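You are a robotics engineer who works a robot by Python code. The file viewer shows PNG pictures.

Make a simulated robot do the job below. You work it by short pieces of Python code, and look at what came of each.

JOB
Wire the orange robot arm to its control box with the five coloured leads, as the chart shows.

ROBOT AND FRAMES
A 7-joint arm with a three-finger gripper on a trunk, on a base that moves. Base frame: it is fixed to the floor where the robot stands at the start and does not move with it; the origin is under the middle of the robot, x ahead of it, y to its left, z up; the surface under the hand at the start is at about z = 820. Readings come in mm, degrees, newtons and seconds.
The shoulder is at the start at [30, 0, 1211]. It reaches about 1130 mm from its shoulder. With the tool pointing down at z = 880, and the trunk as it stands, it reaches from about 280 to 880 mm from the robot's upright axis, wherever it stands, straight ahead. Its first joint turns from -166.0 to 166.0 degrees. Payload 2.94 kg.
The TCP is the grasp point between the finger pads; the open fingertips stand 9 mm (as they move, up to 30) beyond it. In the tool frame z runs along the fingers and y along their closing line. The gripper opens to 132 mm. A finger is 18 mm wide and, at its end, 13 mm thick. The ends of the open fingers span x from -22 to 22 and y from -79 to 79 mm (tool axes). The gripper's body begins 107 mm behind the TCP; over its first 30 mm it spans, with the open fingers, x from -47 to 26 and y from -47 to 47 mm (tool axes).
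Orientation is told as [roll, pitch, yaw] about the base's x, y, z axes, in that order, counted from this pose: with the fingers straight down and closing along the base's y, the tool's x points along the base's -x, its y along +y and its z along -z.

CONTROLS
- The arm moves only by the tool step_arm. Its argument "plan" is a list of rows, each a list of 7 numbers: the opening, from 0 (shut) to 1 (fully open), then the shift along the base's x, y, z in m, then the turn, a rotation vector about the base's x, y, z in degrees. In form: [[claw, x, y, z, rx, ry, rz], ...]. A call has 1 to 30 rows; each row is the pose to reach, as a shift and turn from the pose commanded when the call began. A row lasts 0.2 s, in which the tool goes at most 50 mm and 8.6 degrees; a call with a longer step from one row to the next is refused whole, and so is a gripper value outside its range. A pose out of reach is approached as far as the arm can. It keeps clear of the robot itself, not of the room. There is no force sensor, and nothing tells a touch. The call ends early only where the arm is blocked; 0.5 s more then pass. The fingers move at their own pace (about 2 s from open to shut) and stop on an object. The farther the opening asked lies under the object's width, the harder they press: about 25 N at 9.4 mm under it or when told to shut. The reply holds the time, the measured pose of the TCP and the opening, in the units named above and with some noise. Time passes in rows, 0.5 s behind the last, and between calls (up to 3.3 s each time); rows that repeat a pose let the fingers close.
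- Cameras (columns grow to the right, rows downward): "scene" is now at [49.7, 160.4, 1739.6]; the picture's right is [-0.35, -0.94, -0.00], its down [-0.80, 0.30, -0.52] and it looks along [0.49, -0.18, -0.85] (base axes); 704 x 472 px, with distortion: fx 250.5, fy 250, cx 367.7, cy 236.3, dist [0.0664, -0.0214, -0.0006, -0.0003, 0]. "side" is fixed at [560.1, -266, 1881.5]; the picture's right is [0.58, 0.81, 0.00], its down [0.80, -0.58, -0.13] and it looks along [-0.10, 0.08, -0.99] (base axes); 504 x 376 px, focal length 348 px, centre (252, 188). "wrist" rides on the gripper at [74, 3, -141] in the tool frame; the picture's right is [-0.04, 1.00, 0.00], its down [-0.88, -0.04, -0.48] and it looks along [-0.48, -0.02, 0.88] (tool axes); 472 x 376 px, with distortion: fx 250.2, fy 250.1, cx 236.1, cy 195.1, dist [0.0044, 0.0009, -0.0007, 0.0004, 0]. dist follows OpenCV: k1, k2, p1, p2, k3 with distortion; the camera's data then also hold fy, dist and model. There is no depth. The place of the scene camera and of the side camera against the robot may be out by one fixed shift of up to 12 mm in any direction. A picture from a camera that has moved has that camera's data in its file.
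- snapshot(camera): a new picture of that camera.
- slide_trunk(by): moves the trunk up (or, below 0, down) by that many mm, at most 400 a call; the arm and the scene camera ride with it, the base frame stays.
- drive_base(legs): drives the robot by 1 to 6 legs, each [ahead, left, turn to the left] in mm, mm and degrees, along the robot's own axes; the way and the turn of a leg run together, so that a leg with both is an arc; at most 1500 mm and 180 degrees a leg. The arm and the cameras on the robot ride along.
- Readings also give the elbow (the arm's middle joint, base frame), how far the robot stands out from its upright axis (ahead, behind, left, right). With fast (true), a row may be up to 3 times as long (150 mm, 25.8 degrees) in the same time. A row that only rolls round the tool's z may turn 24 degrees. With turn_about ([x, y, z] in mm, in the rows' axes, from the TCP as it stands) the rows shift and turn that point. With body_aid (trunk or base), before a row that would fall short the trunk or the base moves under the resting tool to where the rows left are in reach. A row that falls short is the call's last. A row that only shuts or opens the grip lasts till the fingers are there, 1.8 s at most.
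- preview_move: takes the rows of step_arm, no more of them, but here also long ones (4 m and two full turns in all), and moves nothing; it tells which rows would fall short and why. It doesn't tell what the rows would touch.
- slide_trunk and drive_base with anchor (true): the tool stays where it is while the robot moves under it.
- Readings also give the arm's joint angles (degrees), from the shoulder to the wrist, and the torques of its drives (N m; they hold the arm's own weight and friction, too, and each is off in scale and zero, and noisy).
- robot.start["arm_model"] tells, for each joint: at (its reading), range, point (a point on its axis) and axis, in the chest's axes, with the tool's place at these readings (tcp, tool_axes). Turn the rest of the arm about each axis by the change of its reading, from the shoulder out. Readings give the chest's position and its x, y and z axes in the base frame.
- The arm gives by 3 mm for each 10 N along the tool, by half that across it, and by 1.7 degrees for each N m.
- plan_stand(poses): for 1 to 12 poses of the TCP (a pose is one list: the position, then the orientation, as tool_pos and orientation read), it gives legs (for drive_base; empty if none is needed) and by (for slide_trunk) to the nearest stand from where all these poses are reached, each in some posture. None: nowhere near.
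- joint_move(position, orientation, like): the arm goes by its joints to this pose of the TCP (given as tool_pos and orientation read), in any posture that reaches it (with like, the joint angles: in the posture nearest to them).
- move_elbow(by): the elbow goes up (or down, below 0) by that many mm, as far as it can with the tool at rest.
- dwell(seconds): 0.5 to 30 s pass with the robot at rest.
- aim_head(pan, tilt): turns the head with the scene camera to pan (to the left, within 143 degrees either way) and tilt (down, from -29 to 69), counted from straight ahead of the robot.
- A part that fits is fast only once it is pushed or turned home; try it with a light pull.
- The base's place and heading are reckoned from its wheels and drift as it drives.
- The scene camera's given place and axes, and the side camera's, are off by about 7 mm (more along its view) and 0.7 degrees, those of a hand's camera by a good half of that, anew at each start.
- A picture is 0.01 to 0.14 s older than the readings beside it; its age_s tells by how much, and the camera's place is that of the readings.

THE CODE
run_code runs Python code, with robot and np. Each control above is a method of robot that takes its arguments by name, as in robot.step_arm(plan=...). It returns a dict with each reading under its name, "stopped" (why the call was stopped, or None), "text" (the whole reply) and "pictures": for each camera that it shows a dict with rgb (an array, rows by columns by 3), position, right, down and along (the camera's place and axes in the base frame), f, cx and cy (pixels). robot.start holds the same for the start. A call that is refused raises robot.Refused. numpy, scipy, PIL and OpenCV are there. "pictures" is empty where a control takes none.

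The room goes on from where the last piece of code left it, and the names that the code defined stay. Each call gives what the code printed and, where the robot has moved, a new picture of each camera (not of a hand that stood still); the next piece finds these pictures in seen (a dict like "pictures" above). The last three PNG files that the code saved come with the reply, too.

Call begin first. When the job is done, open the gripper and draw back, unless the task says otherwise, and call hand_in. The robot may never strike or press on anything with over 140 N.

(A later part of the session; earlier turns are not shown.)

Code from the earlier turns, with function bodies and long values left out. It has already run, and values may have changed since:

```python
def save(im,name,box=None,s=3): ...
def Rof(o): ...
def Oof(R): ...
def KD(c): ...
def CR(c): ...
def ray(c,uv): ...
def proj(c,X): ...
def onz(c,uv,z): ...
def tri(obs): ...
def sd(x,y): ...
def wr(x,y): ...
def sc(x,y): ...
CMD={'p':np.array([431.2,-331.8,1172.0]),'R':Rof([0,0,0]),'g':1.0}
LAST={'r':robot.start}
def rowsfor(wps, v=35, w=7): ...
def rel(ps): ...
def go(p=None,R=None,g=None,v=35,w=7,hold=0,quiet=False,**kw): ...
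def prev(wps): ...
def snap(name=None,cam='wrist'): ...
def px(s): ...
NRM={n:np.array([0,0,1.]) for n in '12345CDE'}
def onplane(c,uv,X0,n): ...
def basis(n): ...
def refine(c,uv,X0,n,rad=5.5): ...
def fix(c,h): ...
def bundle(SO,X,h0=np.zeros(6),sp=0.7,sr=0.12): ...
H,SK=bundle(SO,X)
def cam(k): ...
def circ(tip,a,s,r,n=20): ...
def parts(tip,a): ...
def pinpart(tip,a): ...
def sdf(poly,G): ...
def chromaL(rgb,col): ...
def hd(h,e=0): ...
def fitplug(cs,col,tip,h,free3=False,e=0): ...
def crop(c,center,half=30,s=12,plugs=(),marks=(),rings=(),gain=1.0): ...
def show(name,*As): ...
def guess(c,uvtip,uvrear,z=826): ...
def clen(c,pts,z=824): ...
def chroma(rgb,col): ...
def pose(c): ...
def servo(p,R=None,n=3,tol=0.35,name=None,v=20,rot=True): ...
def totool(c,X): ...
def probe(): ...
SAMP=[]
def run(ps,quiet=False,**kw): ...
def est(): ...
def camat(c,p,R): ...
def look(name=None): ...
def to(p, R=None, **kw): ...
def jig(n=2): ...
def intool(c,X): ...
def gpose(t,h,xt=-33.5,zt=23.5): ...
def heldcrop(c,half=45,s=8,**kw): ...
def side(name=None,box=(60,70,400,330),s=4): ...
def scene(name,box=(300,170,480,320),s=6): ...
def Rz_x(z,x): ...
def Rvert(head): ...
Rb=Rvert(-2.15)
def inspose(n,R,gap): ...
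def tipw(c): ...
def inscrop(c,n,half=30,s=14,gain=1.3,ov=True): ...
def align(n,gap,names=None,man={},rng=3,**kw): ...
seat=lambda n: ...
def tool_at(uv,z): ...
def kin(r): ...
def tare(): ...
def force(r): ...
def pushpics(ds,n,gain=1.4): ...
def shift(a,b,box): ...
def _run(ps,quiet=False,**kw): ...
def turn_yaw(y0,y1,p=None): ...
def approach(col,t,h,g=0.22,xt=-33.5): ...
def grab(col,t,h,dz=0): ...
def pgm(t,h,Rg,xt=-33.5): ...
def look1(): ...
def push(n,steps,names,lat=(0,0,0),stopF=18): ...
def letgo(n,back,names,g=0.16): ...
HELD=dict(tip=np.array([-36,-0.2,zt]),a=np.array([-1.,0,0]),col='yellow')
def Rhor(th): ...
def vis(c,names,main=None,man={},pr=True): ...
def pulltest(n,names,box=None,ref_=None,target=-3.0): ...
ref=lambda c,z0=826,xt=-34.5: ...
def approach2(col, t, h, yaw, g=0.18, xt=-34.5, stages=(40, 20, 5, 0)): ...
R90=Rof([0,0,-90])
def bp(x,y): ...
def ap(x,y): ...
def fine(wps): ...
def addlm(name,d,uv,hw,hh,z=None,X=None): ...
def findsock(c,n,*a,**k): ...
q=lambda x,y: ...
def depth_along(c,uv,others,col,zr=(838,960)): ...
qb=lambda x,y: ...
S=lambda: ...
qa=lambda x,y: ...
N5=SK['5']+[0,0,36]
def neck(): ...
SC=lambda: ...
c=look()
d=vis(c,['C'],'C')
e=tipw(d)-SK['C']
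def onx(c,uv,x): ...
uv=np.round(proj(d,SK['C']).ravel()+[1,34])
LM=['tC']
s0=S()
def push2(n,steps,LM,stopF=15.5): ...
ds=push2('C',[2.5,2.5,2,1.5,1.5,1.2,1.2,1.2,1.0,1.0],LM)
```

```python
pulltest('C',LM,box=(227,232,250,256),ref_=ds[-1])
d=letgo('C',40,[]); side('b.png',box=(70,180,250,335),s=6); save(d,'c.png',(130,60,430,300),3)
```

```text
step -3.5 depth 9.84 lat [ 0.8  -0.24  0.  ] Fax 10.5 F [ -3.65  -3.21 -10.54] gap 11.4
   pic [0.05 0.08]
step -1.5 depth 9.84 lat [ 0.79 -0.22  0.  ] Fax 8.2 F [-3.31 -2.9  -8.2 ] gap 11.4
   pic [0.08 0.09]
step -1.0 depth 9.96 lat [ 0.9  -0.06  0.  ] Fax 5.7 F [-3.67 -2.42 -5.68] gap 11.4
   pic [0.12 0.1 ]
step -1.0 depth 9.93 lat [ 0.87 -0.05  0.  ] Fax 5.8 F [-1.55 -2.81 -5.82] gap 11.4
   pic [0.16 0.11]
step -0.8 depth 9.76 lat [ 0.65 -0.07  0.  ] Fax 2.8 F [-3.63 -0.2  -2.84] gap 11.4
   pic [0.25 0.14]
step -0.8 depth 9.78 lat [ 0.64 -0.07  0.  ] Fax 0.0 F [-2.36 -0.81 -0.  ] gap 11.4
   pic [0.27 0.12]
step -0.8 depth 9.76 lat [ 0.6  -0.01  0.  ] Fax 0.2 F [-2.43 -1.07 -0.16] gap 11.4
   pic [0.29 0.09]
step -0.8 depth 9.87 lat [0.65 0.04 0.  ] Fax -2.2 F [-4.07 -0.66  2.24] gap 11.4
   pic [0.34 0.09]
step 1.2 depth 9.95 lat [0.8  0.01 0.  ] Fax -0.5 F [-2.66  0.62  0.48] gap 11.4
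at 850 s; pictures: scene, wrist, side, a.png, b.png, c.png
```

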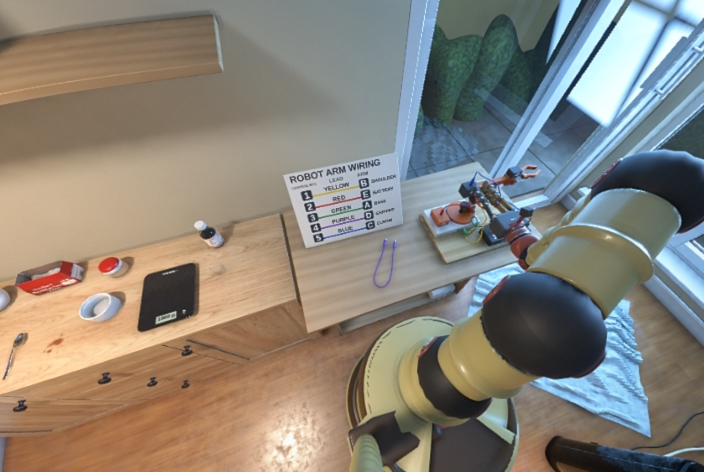

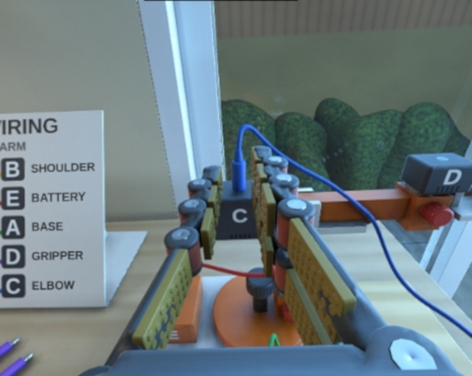

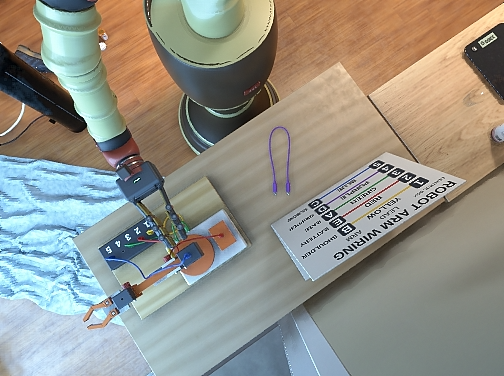

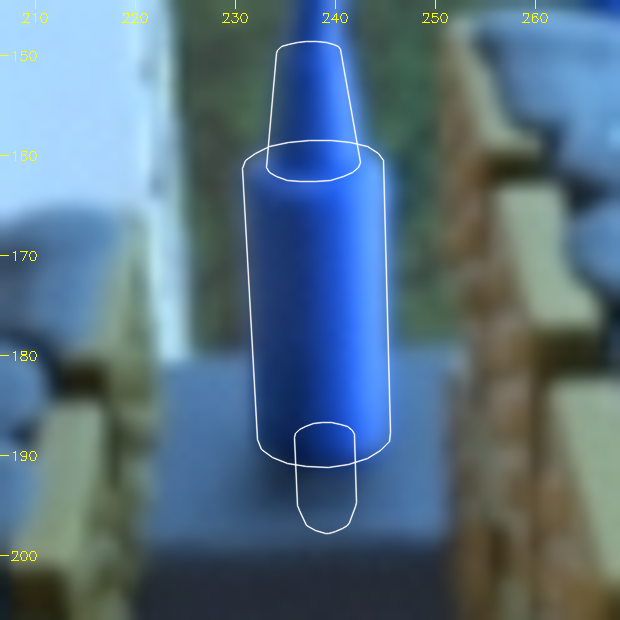

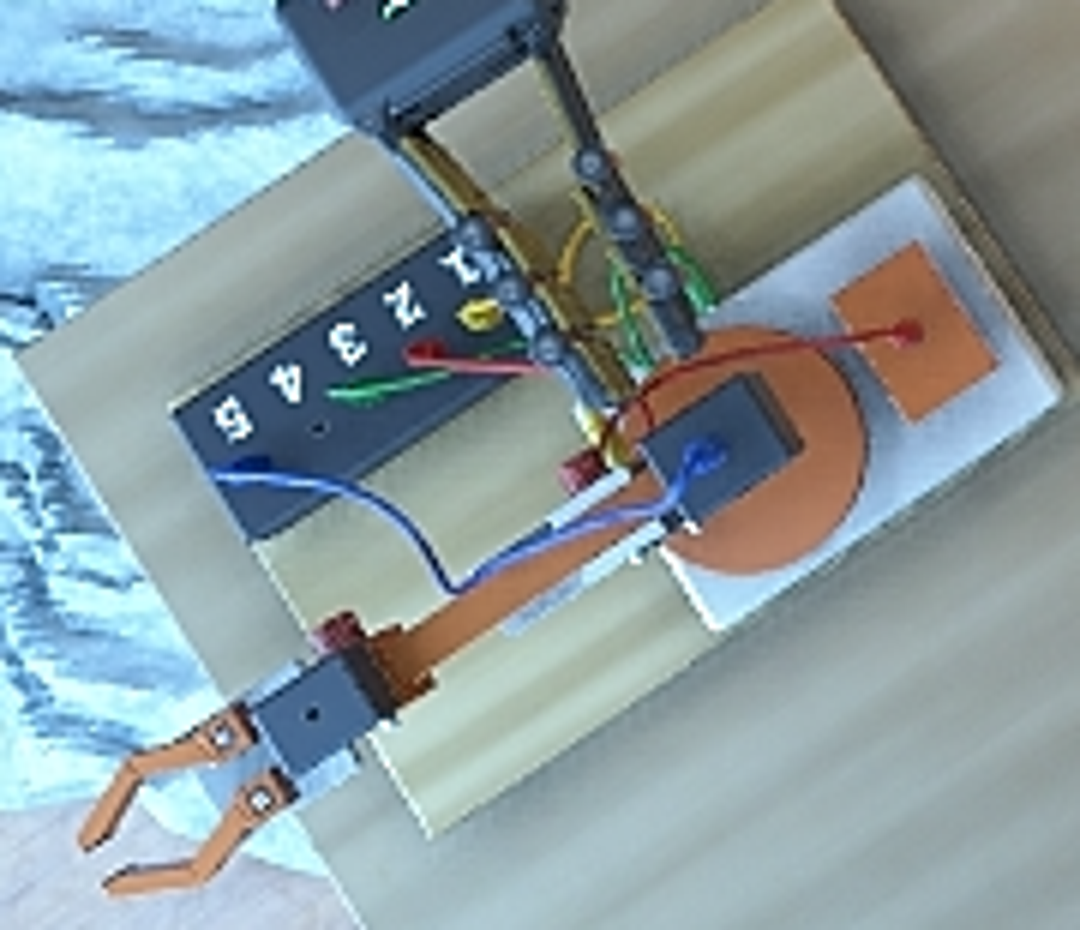

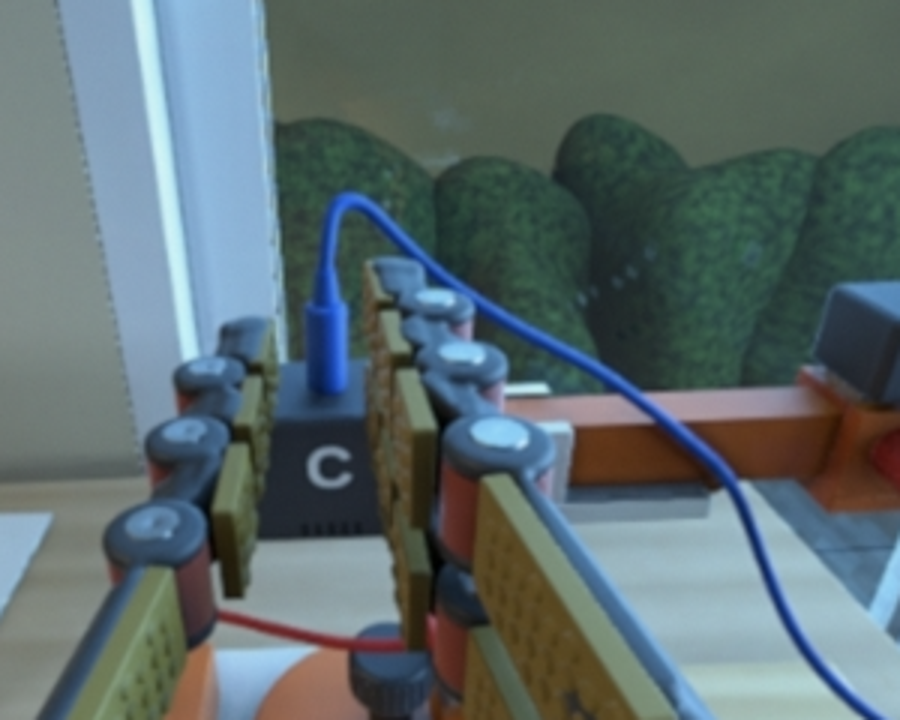

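```python
go([390,-425,1100],Rb,v=20,quiet=True)
fine([([350,-330,1120],R90),([440,-150,1020],Rof([0,0,-45])),([490,-85,930],Rof([0,0,-38]))])
go([350,-330,1120],R90,g=0.3,quiet=True); go([440,-150,1020],Rof([0,0,-45]),quiet=True); r=go([495,-95,925],Rof([0,0,-38]),hold=3)
SAMP.clear(); c=look(); save(c,'a.png',None,2.5)
```

```text
24 rows
every row is in reach
t 860.3 pos [492.3, -92.0, 923.8] gap 40.2 err [-2.7  3.  -1.2] [-0.2 -0.1 -0.2] J [11.3, 5.8, 43.4, 99.8, -0.4, 30.8, 27.2]
at 860 s; pictures: scene, wrist, side, a.png
```

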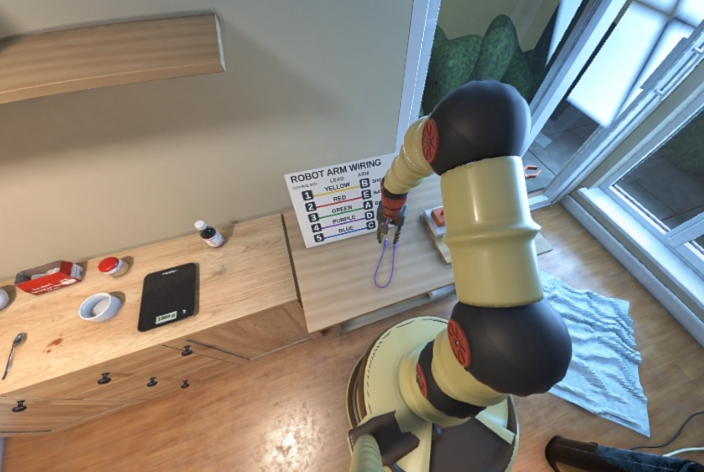

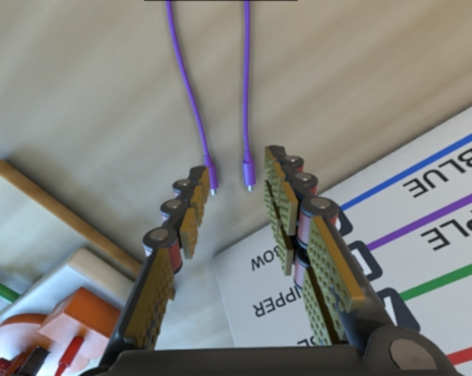

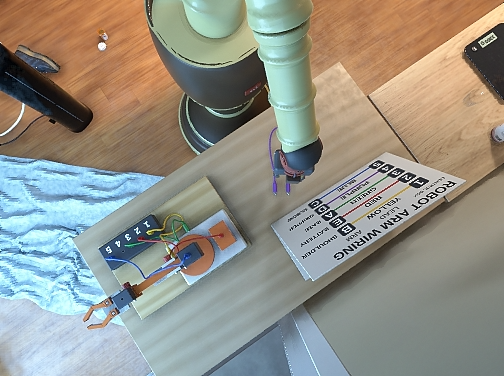

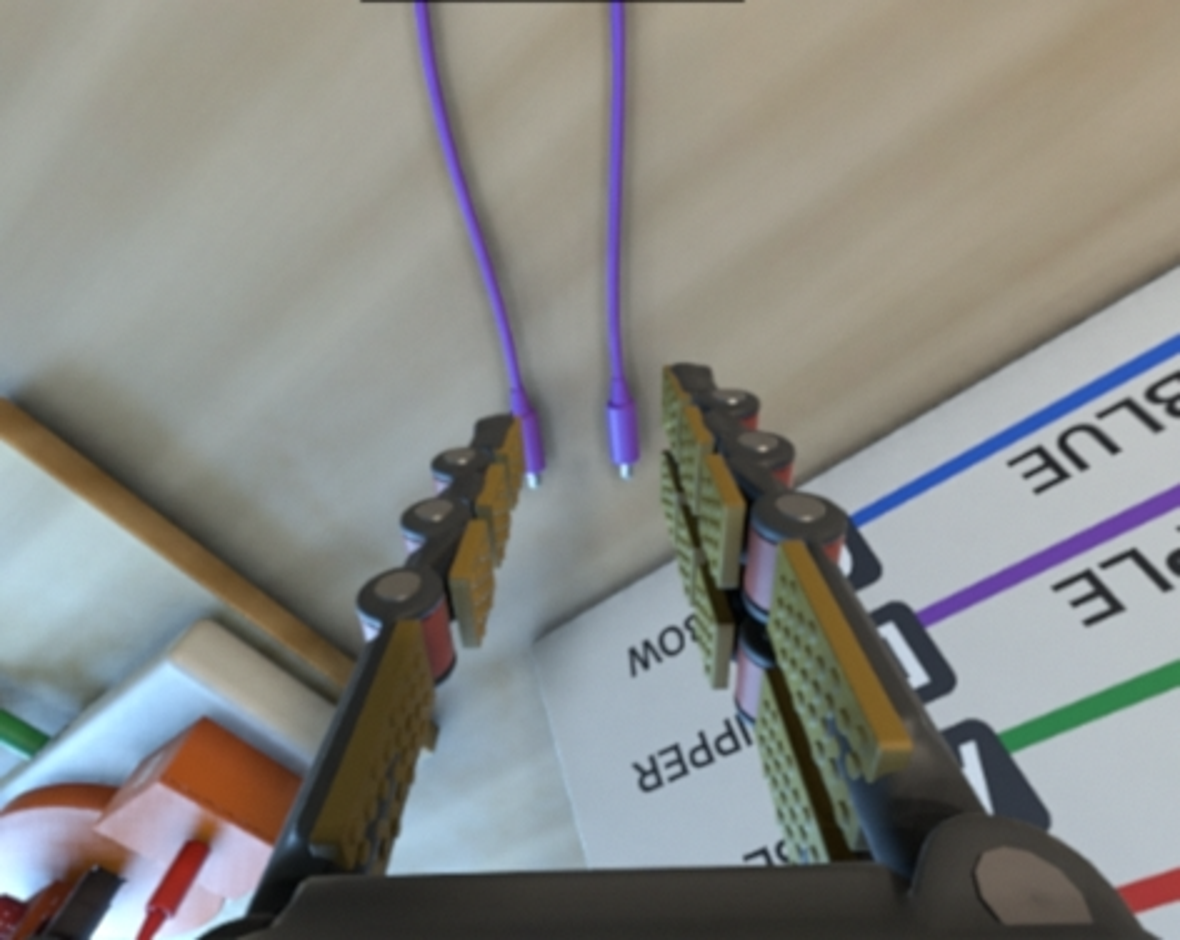

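```python
t,h=guess(c,q(627,481),q(621,404)); print(t,h); t,h,_=fitplug([c],'purple',t,h)
t2,h2=guess(c,q(536,490),q(524,415)); print('other',t2,h2,np.linalg.norm(t2-t))
tp,hp,c=approach('purple',t,h,g=0.18,xt=-34.5)
```

```text
[ 540.85 -113.45  826.  ] -35.024848197918274
fit purple [ 539.76 -112.88  826.  ] head -34.5  rms 0.16
other [ 518.76 -146.    826.  ] -34.9503401705564 39.21628257548977
fit purple [ 540.73 -113.08  826.  ] head -34.9  rms 0.20
fit purple [ 538.99 -112.9   826.  ] head -35.6  rms 0.22
fit purple [ 539.62 -112.52  826.  ] head -35.3  rms 0.22
in tool [-34.91   0.54  24.12]
at 865 s; pictures: scene, wrist, side, a.png
```

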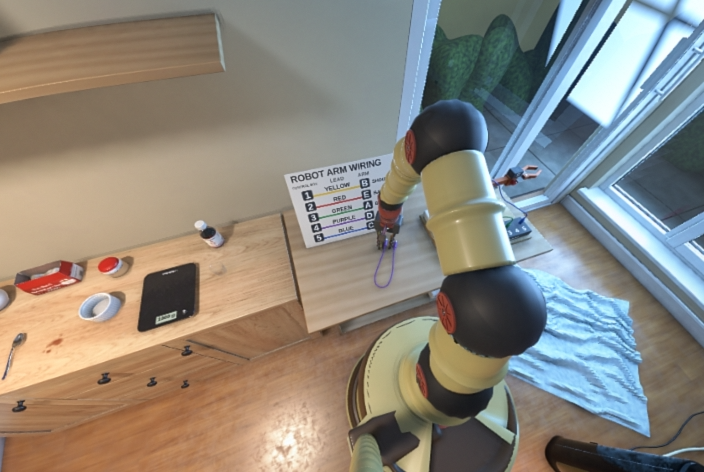

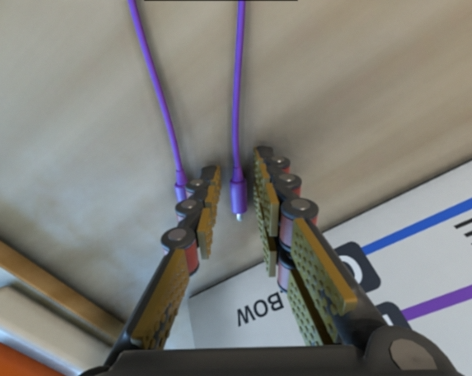

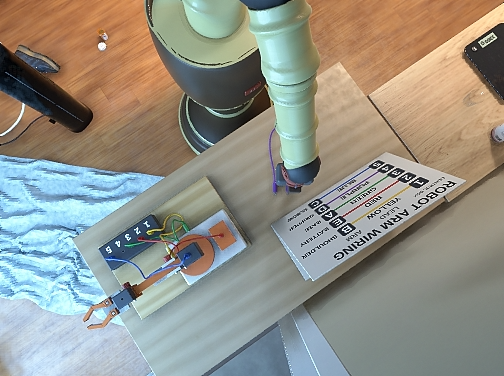

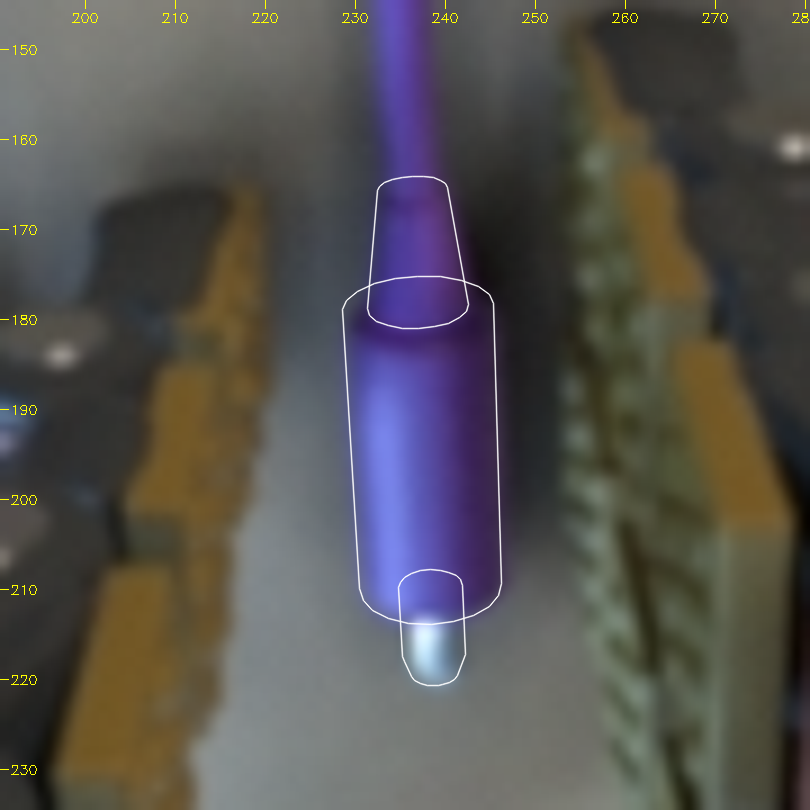

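```python
c=grab('purple',tp,hp); print(LAST['r']['finger_gap'])
go(CMD['p']+[-8,6,50],v=10,hold=1,quiet=True); c2=look(); print(LAST['r']['finger_gap'])
show('a.png',heldcrop(c),heldcrop(c2))
```

```text
t 867.1 pos [511.8, -92.3, 850.4] gap 11.6 err [-1.7   3.45  1.87] [-0.14 -0.02  0.2 ] J [11.0, 14.9, 46.2, 93.9, -0.3, 24.7, 24.8]
held [-34.65  -0.2   24.21]
11.6
11.6
at 869 s; pictures: scene, wrist, side, a.png
```

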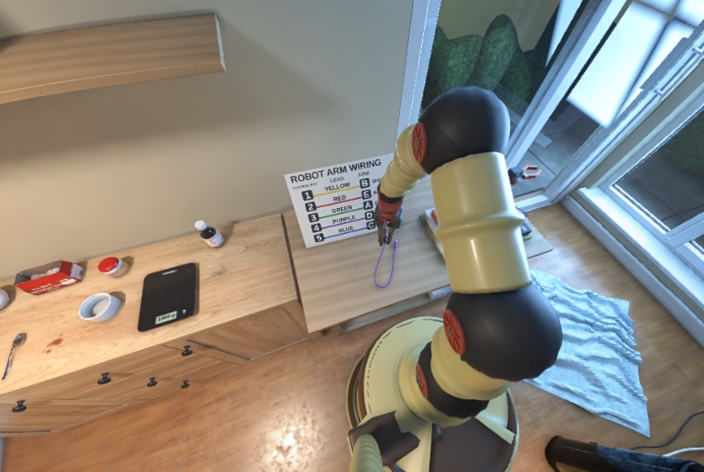

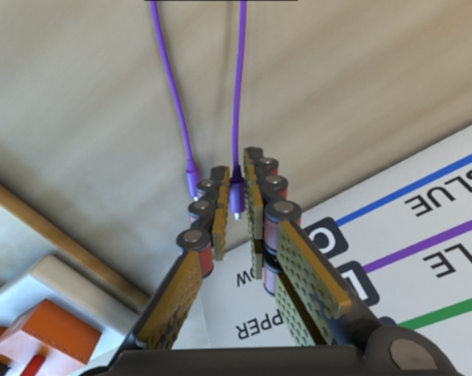

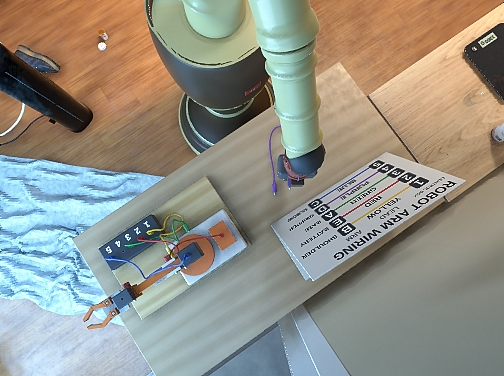

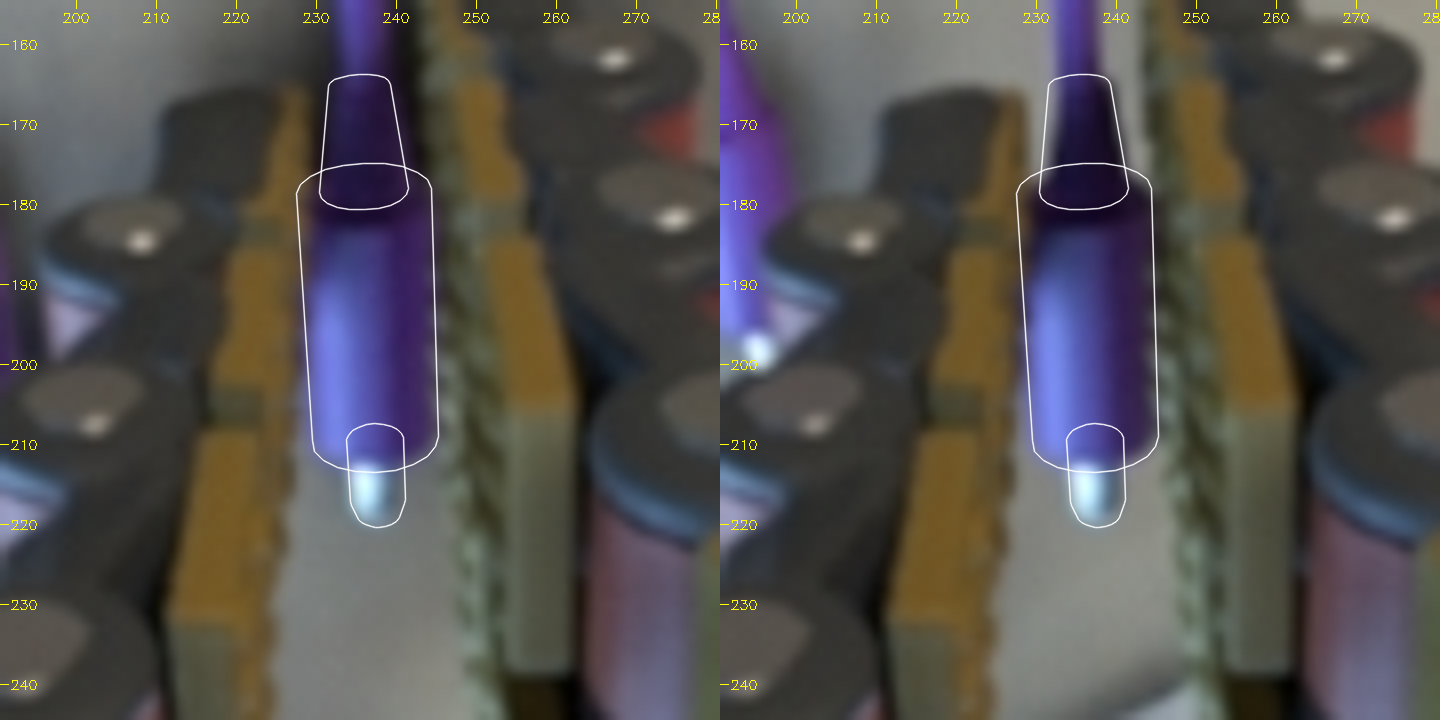

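```python
go([475,-100,1000],Rof([0,0,-40]),v=15,quiet=True); go([490,-130,1150],Rof([0,0,-50]),v=15,quiet=True); go([505,-170,1280],Rof([0,0,-70]),v=12,hold=5,quiet=True)
go([400,-260,1290],Rof([0,0,-85]),v=10,quiet=True); r=go([358,-358,1282],R90,v=8,hold=8); robot.dwell(seconds=2)
SAMP.clear(); c=look(); cs=side('c.png',box=(100,110,290,290),s=5); cc=SC(); save(cc,'b.png',(380,130,530,290),6); save(c,'a.png',(136,0,336,200),5)
```

```text
t 885.8 pos [356.2, -356.3, 1283.9] gap 11.6 err [-1.8  1.7  1.9] [0.1 0.2 0.1] J [47.7, -6.4, 20.5, 90.8, 0.0, 75.1, 42.0]
at 888 s; pictures: scene, wrist, side, c.png, b.png, a.png
```

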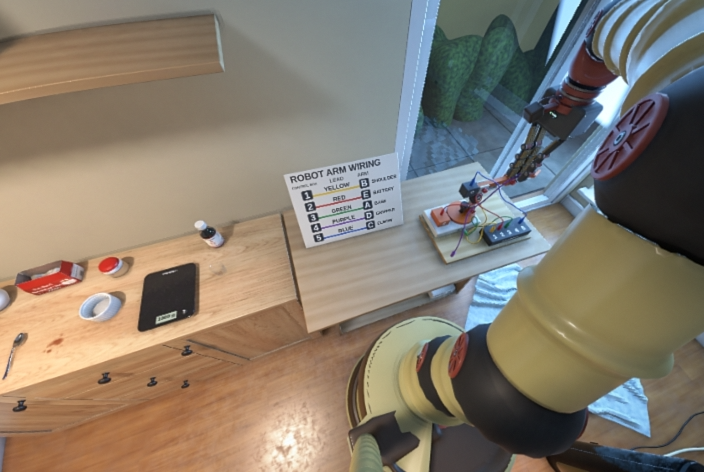

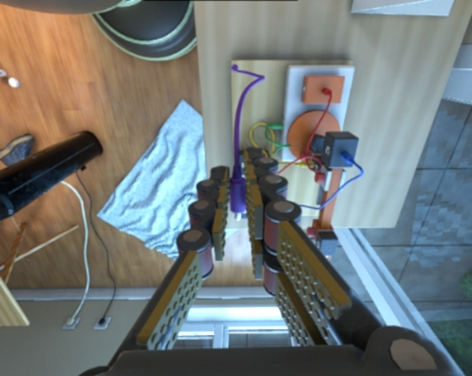

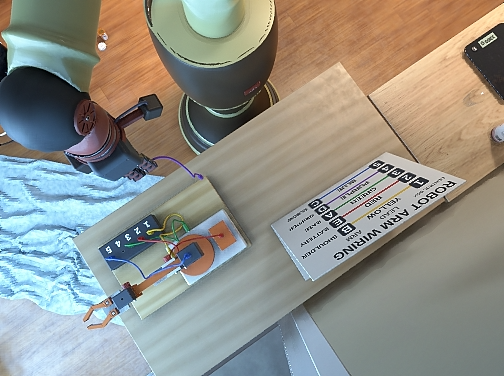

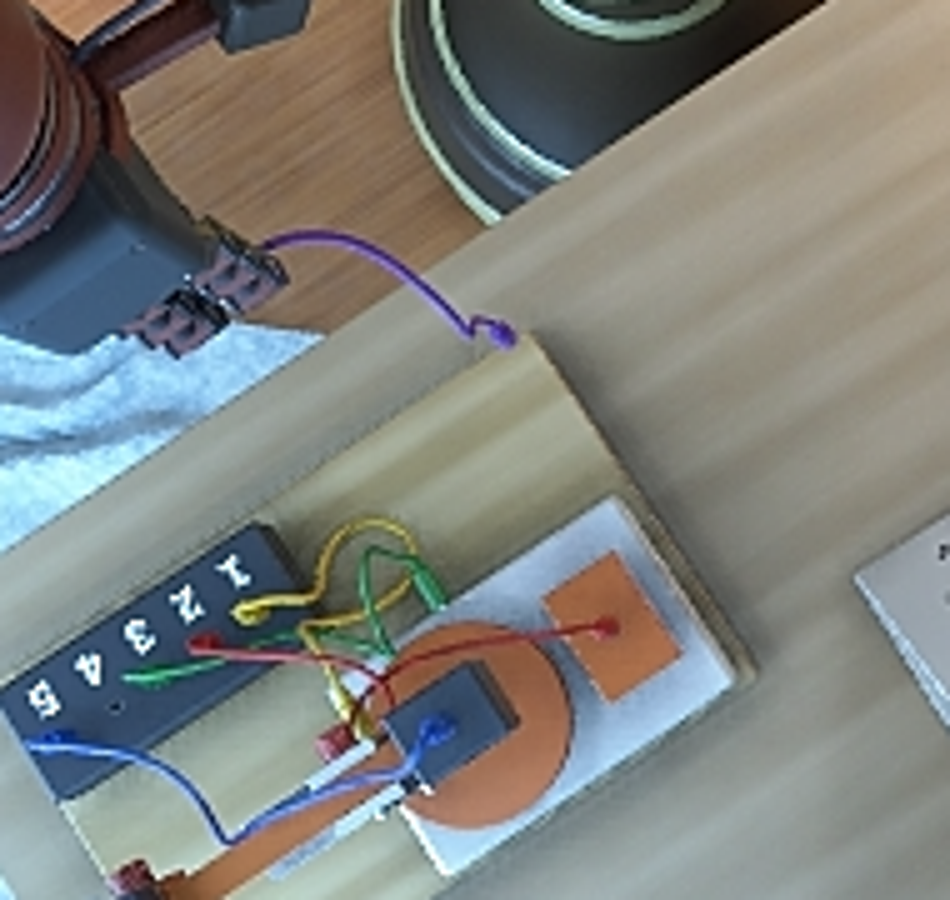

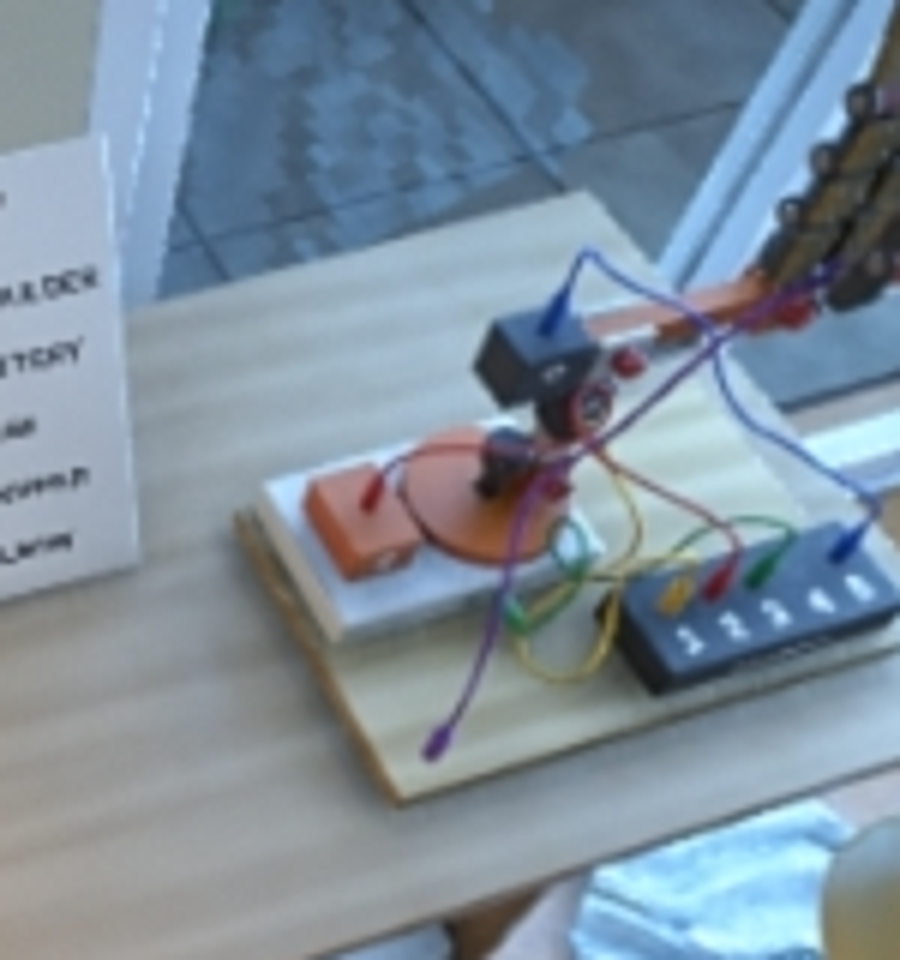

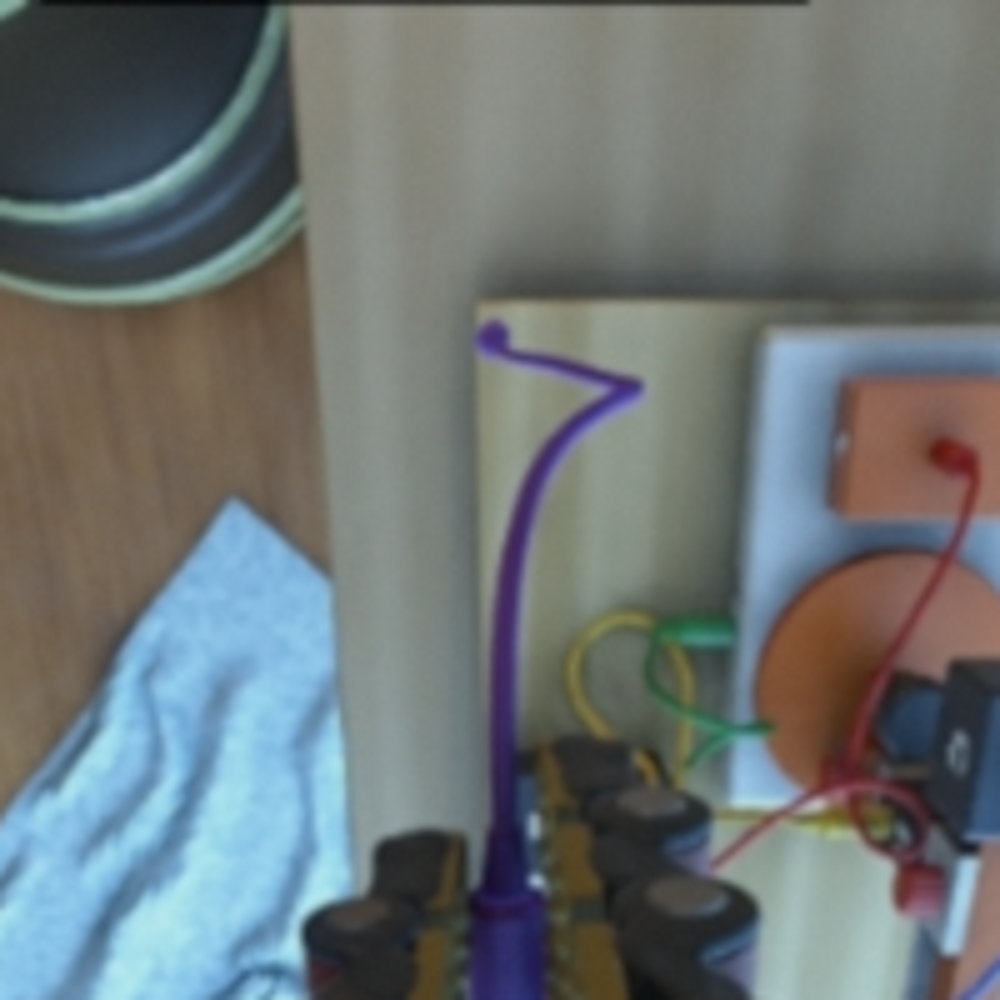

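```python
go([402,-358,1275],R90,v=5,hold=8,quiet=True); go([402,-362,1240],R90,v=4,hold=1,quiet=True); s1=S()
go([385,-420,1205],R90,v=8,quiet=True); r=go([362,-490,1172],R90,v=8,hold=2,quiet=True); s2=S()
go([340,-550,1132],R90,v=8,hold=2,quiet=True); s3=S()
show('c.png',crop(s1,(180,205),half=50,s=5),crop(s2,(180,205),half=50,s=5),crop(s3,(180,205),half=50,s=5)); scene('b.png',(400,150,550,290),6)
```

```text
at 902 s; pictures: scene, wrist, side, c.png, b.png
```

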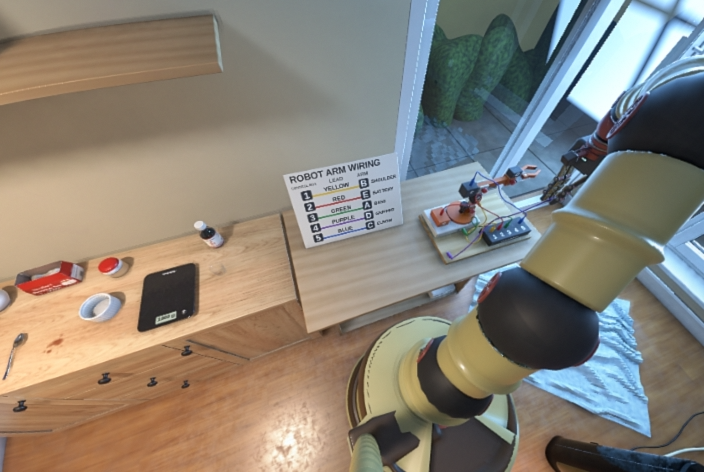

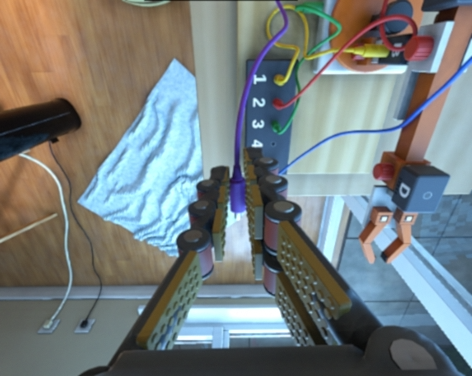

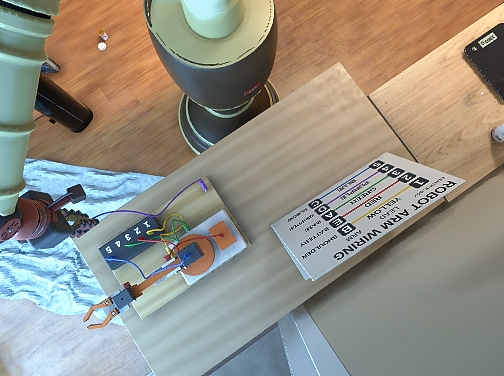

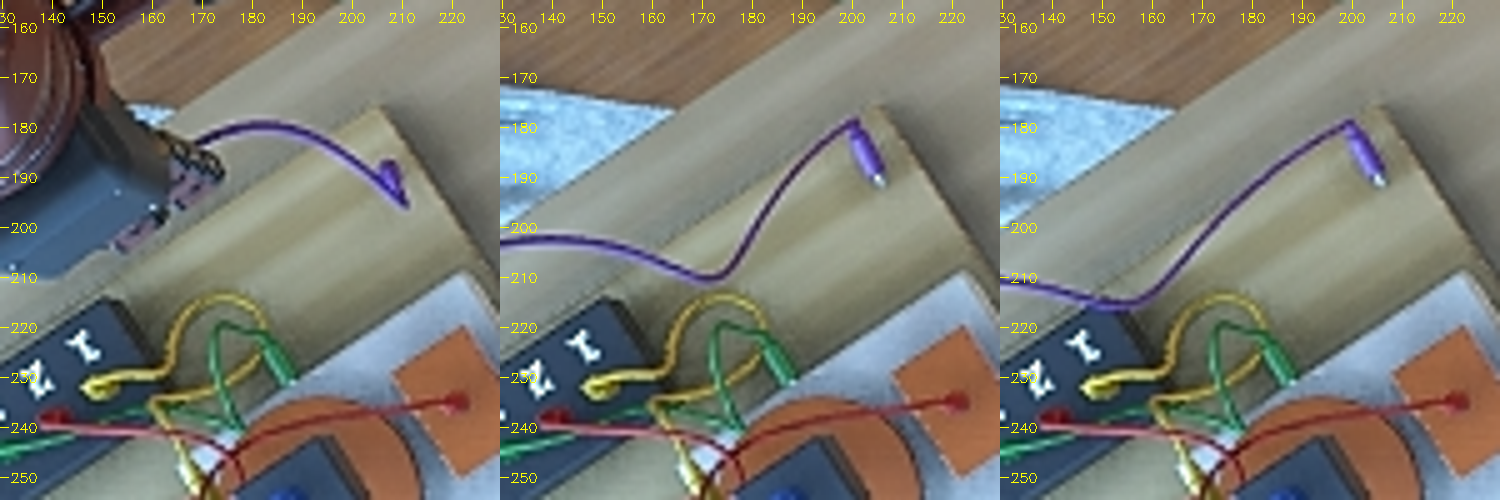

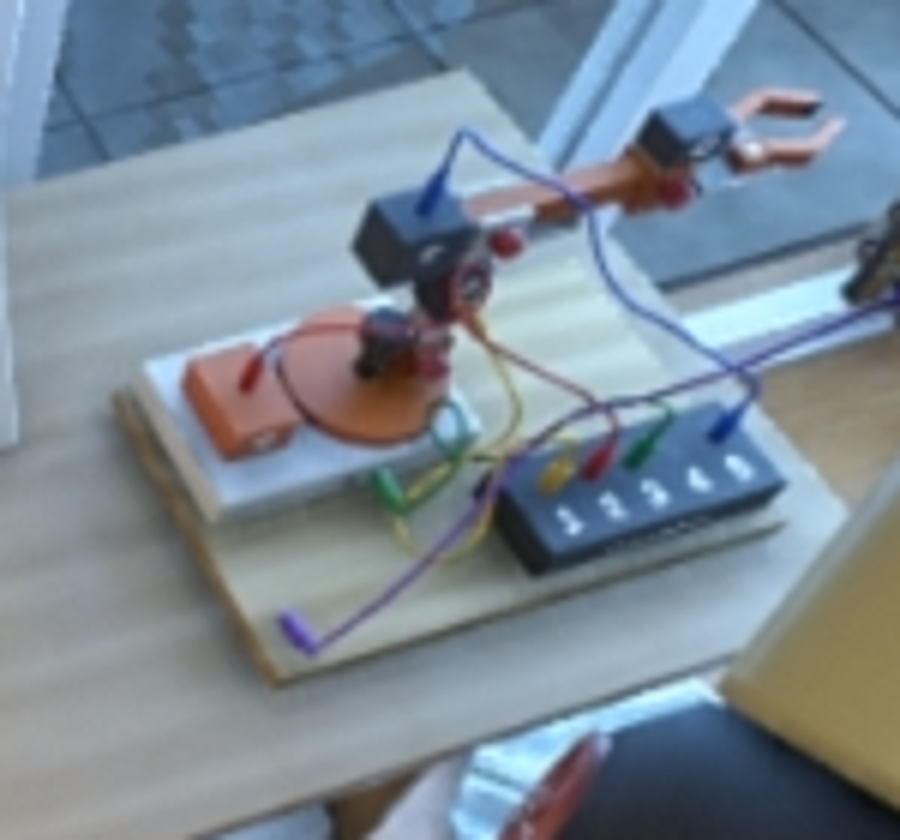

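```python
go([375,-580,1122],R90,v=6,hold=2,quiet=True); s1=S()
go([385,-605,1110],R90,v=5,hold=2,quiet=True); s2=S()
show('c.png',crop(s1,(175,205),half=55,s=6),crop(s2,(175,205),half=55,s=6)); scene('b.png',(400,150,550,290),6)
```

```text
at 906 s; pictures: scene, wrist, side, c.png, b.png
```

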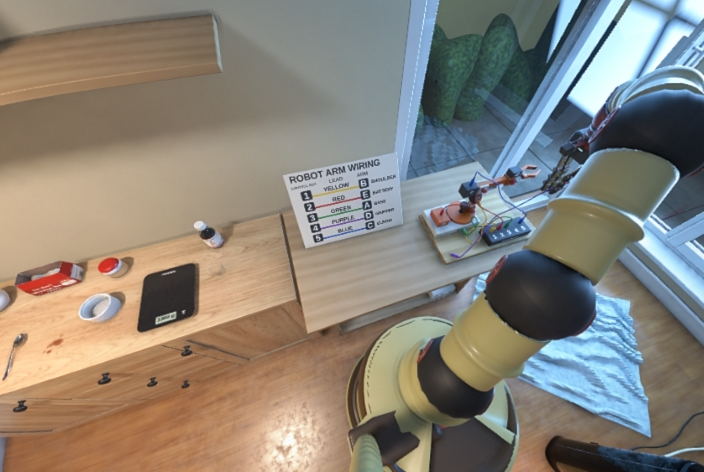

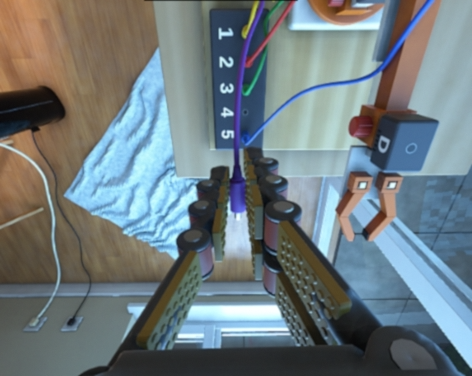

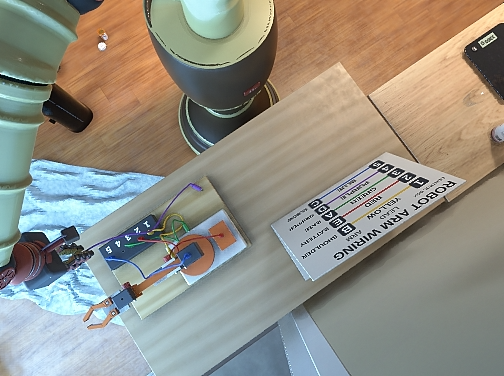

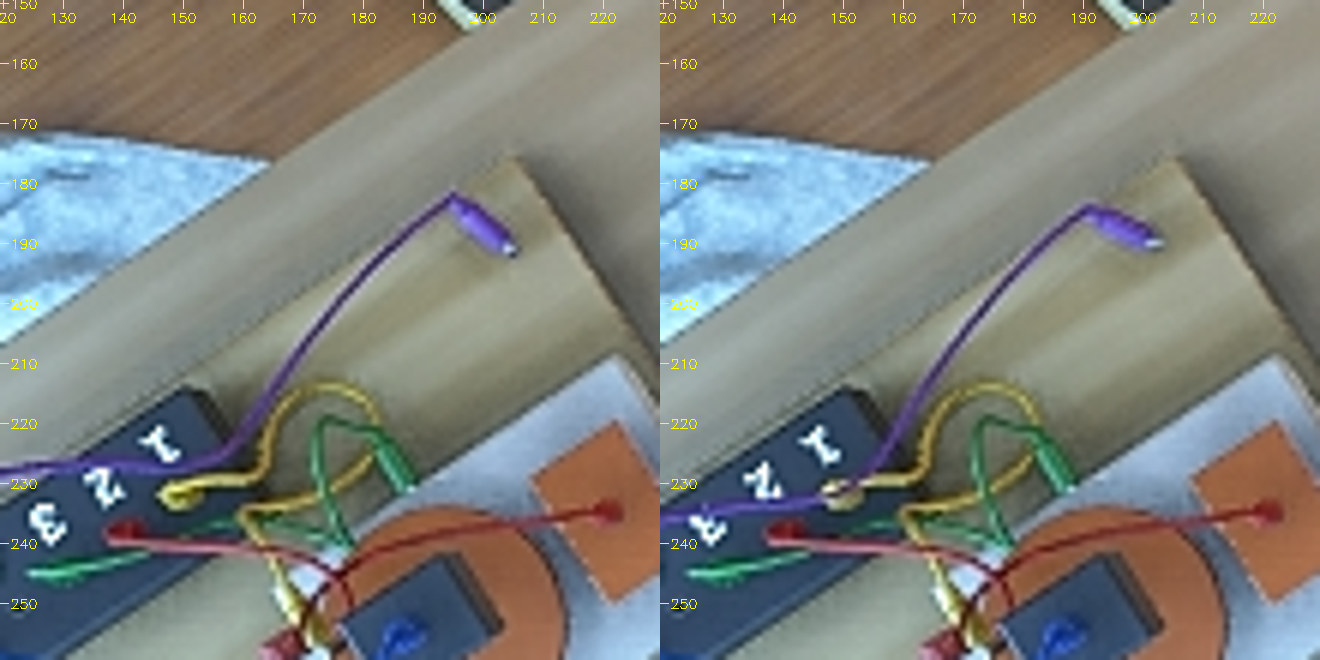

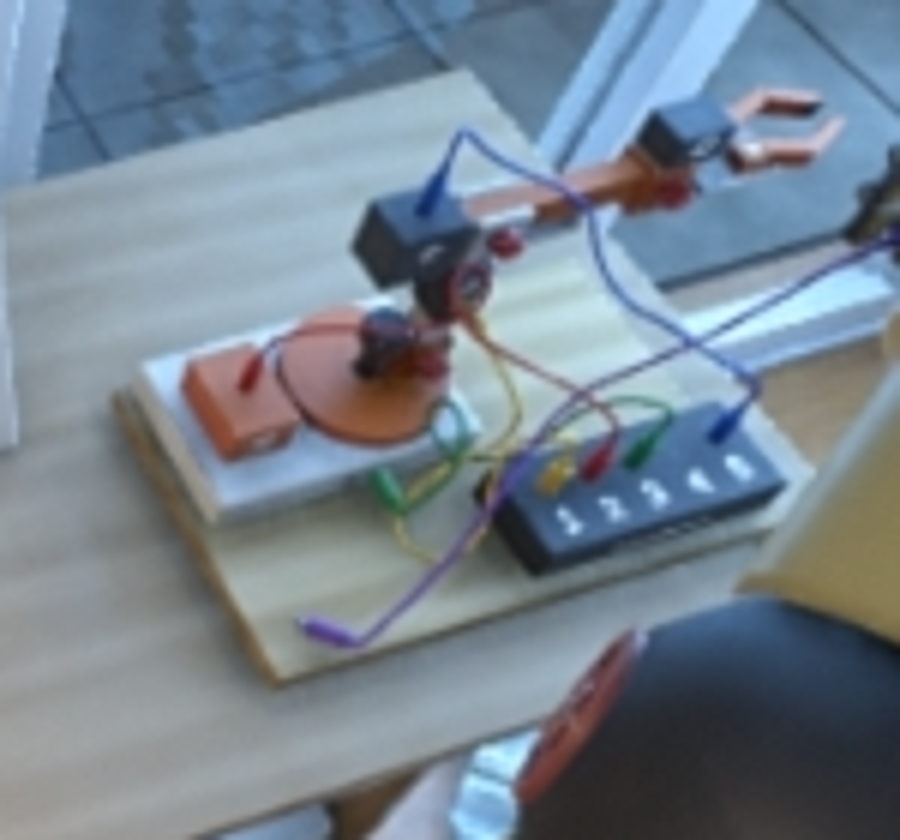

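```python
fine([([390,-520,1150],R90),([375,-490,1125],Rb),([378,-400,1170],Rb),([378,-350,1175],Rb)])
```

```text
22 rows
every row is in reach
at 908 s; pictures: scene, wrist, side
```

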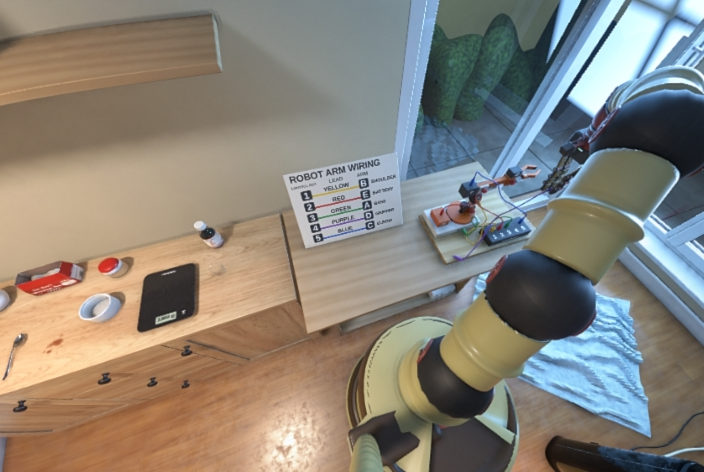

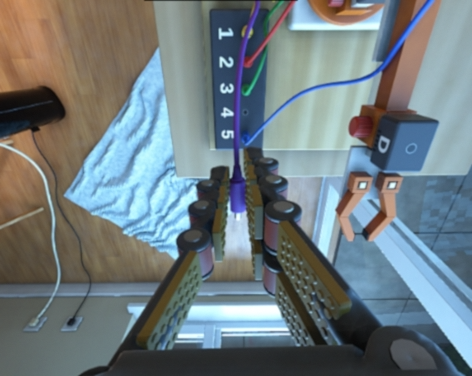

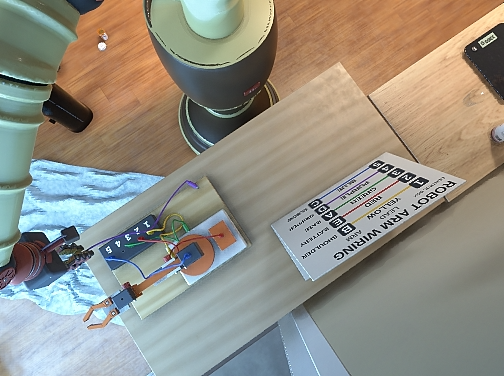

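```python
go([390,-560,1145],R90,v=8,quiet=True); go([372,-510,1090],Rb,v=8,w=4,hold=2,quiet=True); s1=S(); k1=SC()
go([378,-420,1145],Rb,v=8,quiet=True); r=go([378,-352,1175],Rb,v=7,hold=8); robot.dwell(seconds=1.5); s2=S(); k2=SC()
show('c.png',crop(s1,(175,205),half=55,s=6),crop(s2,(175,205),half=55,s=6)); show('b.png',crop(k1,(490,215),half=58,s=6),crop(k2,(480,215),half=58,s=6))
```

```text
t 925.4 pos [375.3, -348.5, 1175.9] gap 11.0 err [-2.7  3.5  0.9] [ 0.02 -0.1  -0.05] J [77.4, -1.7, 43.2, 119.5, 104.0, 85.5, 18.4]
at 927 s; pictures: scene, wrist, side, c.png, b.png
```

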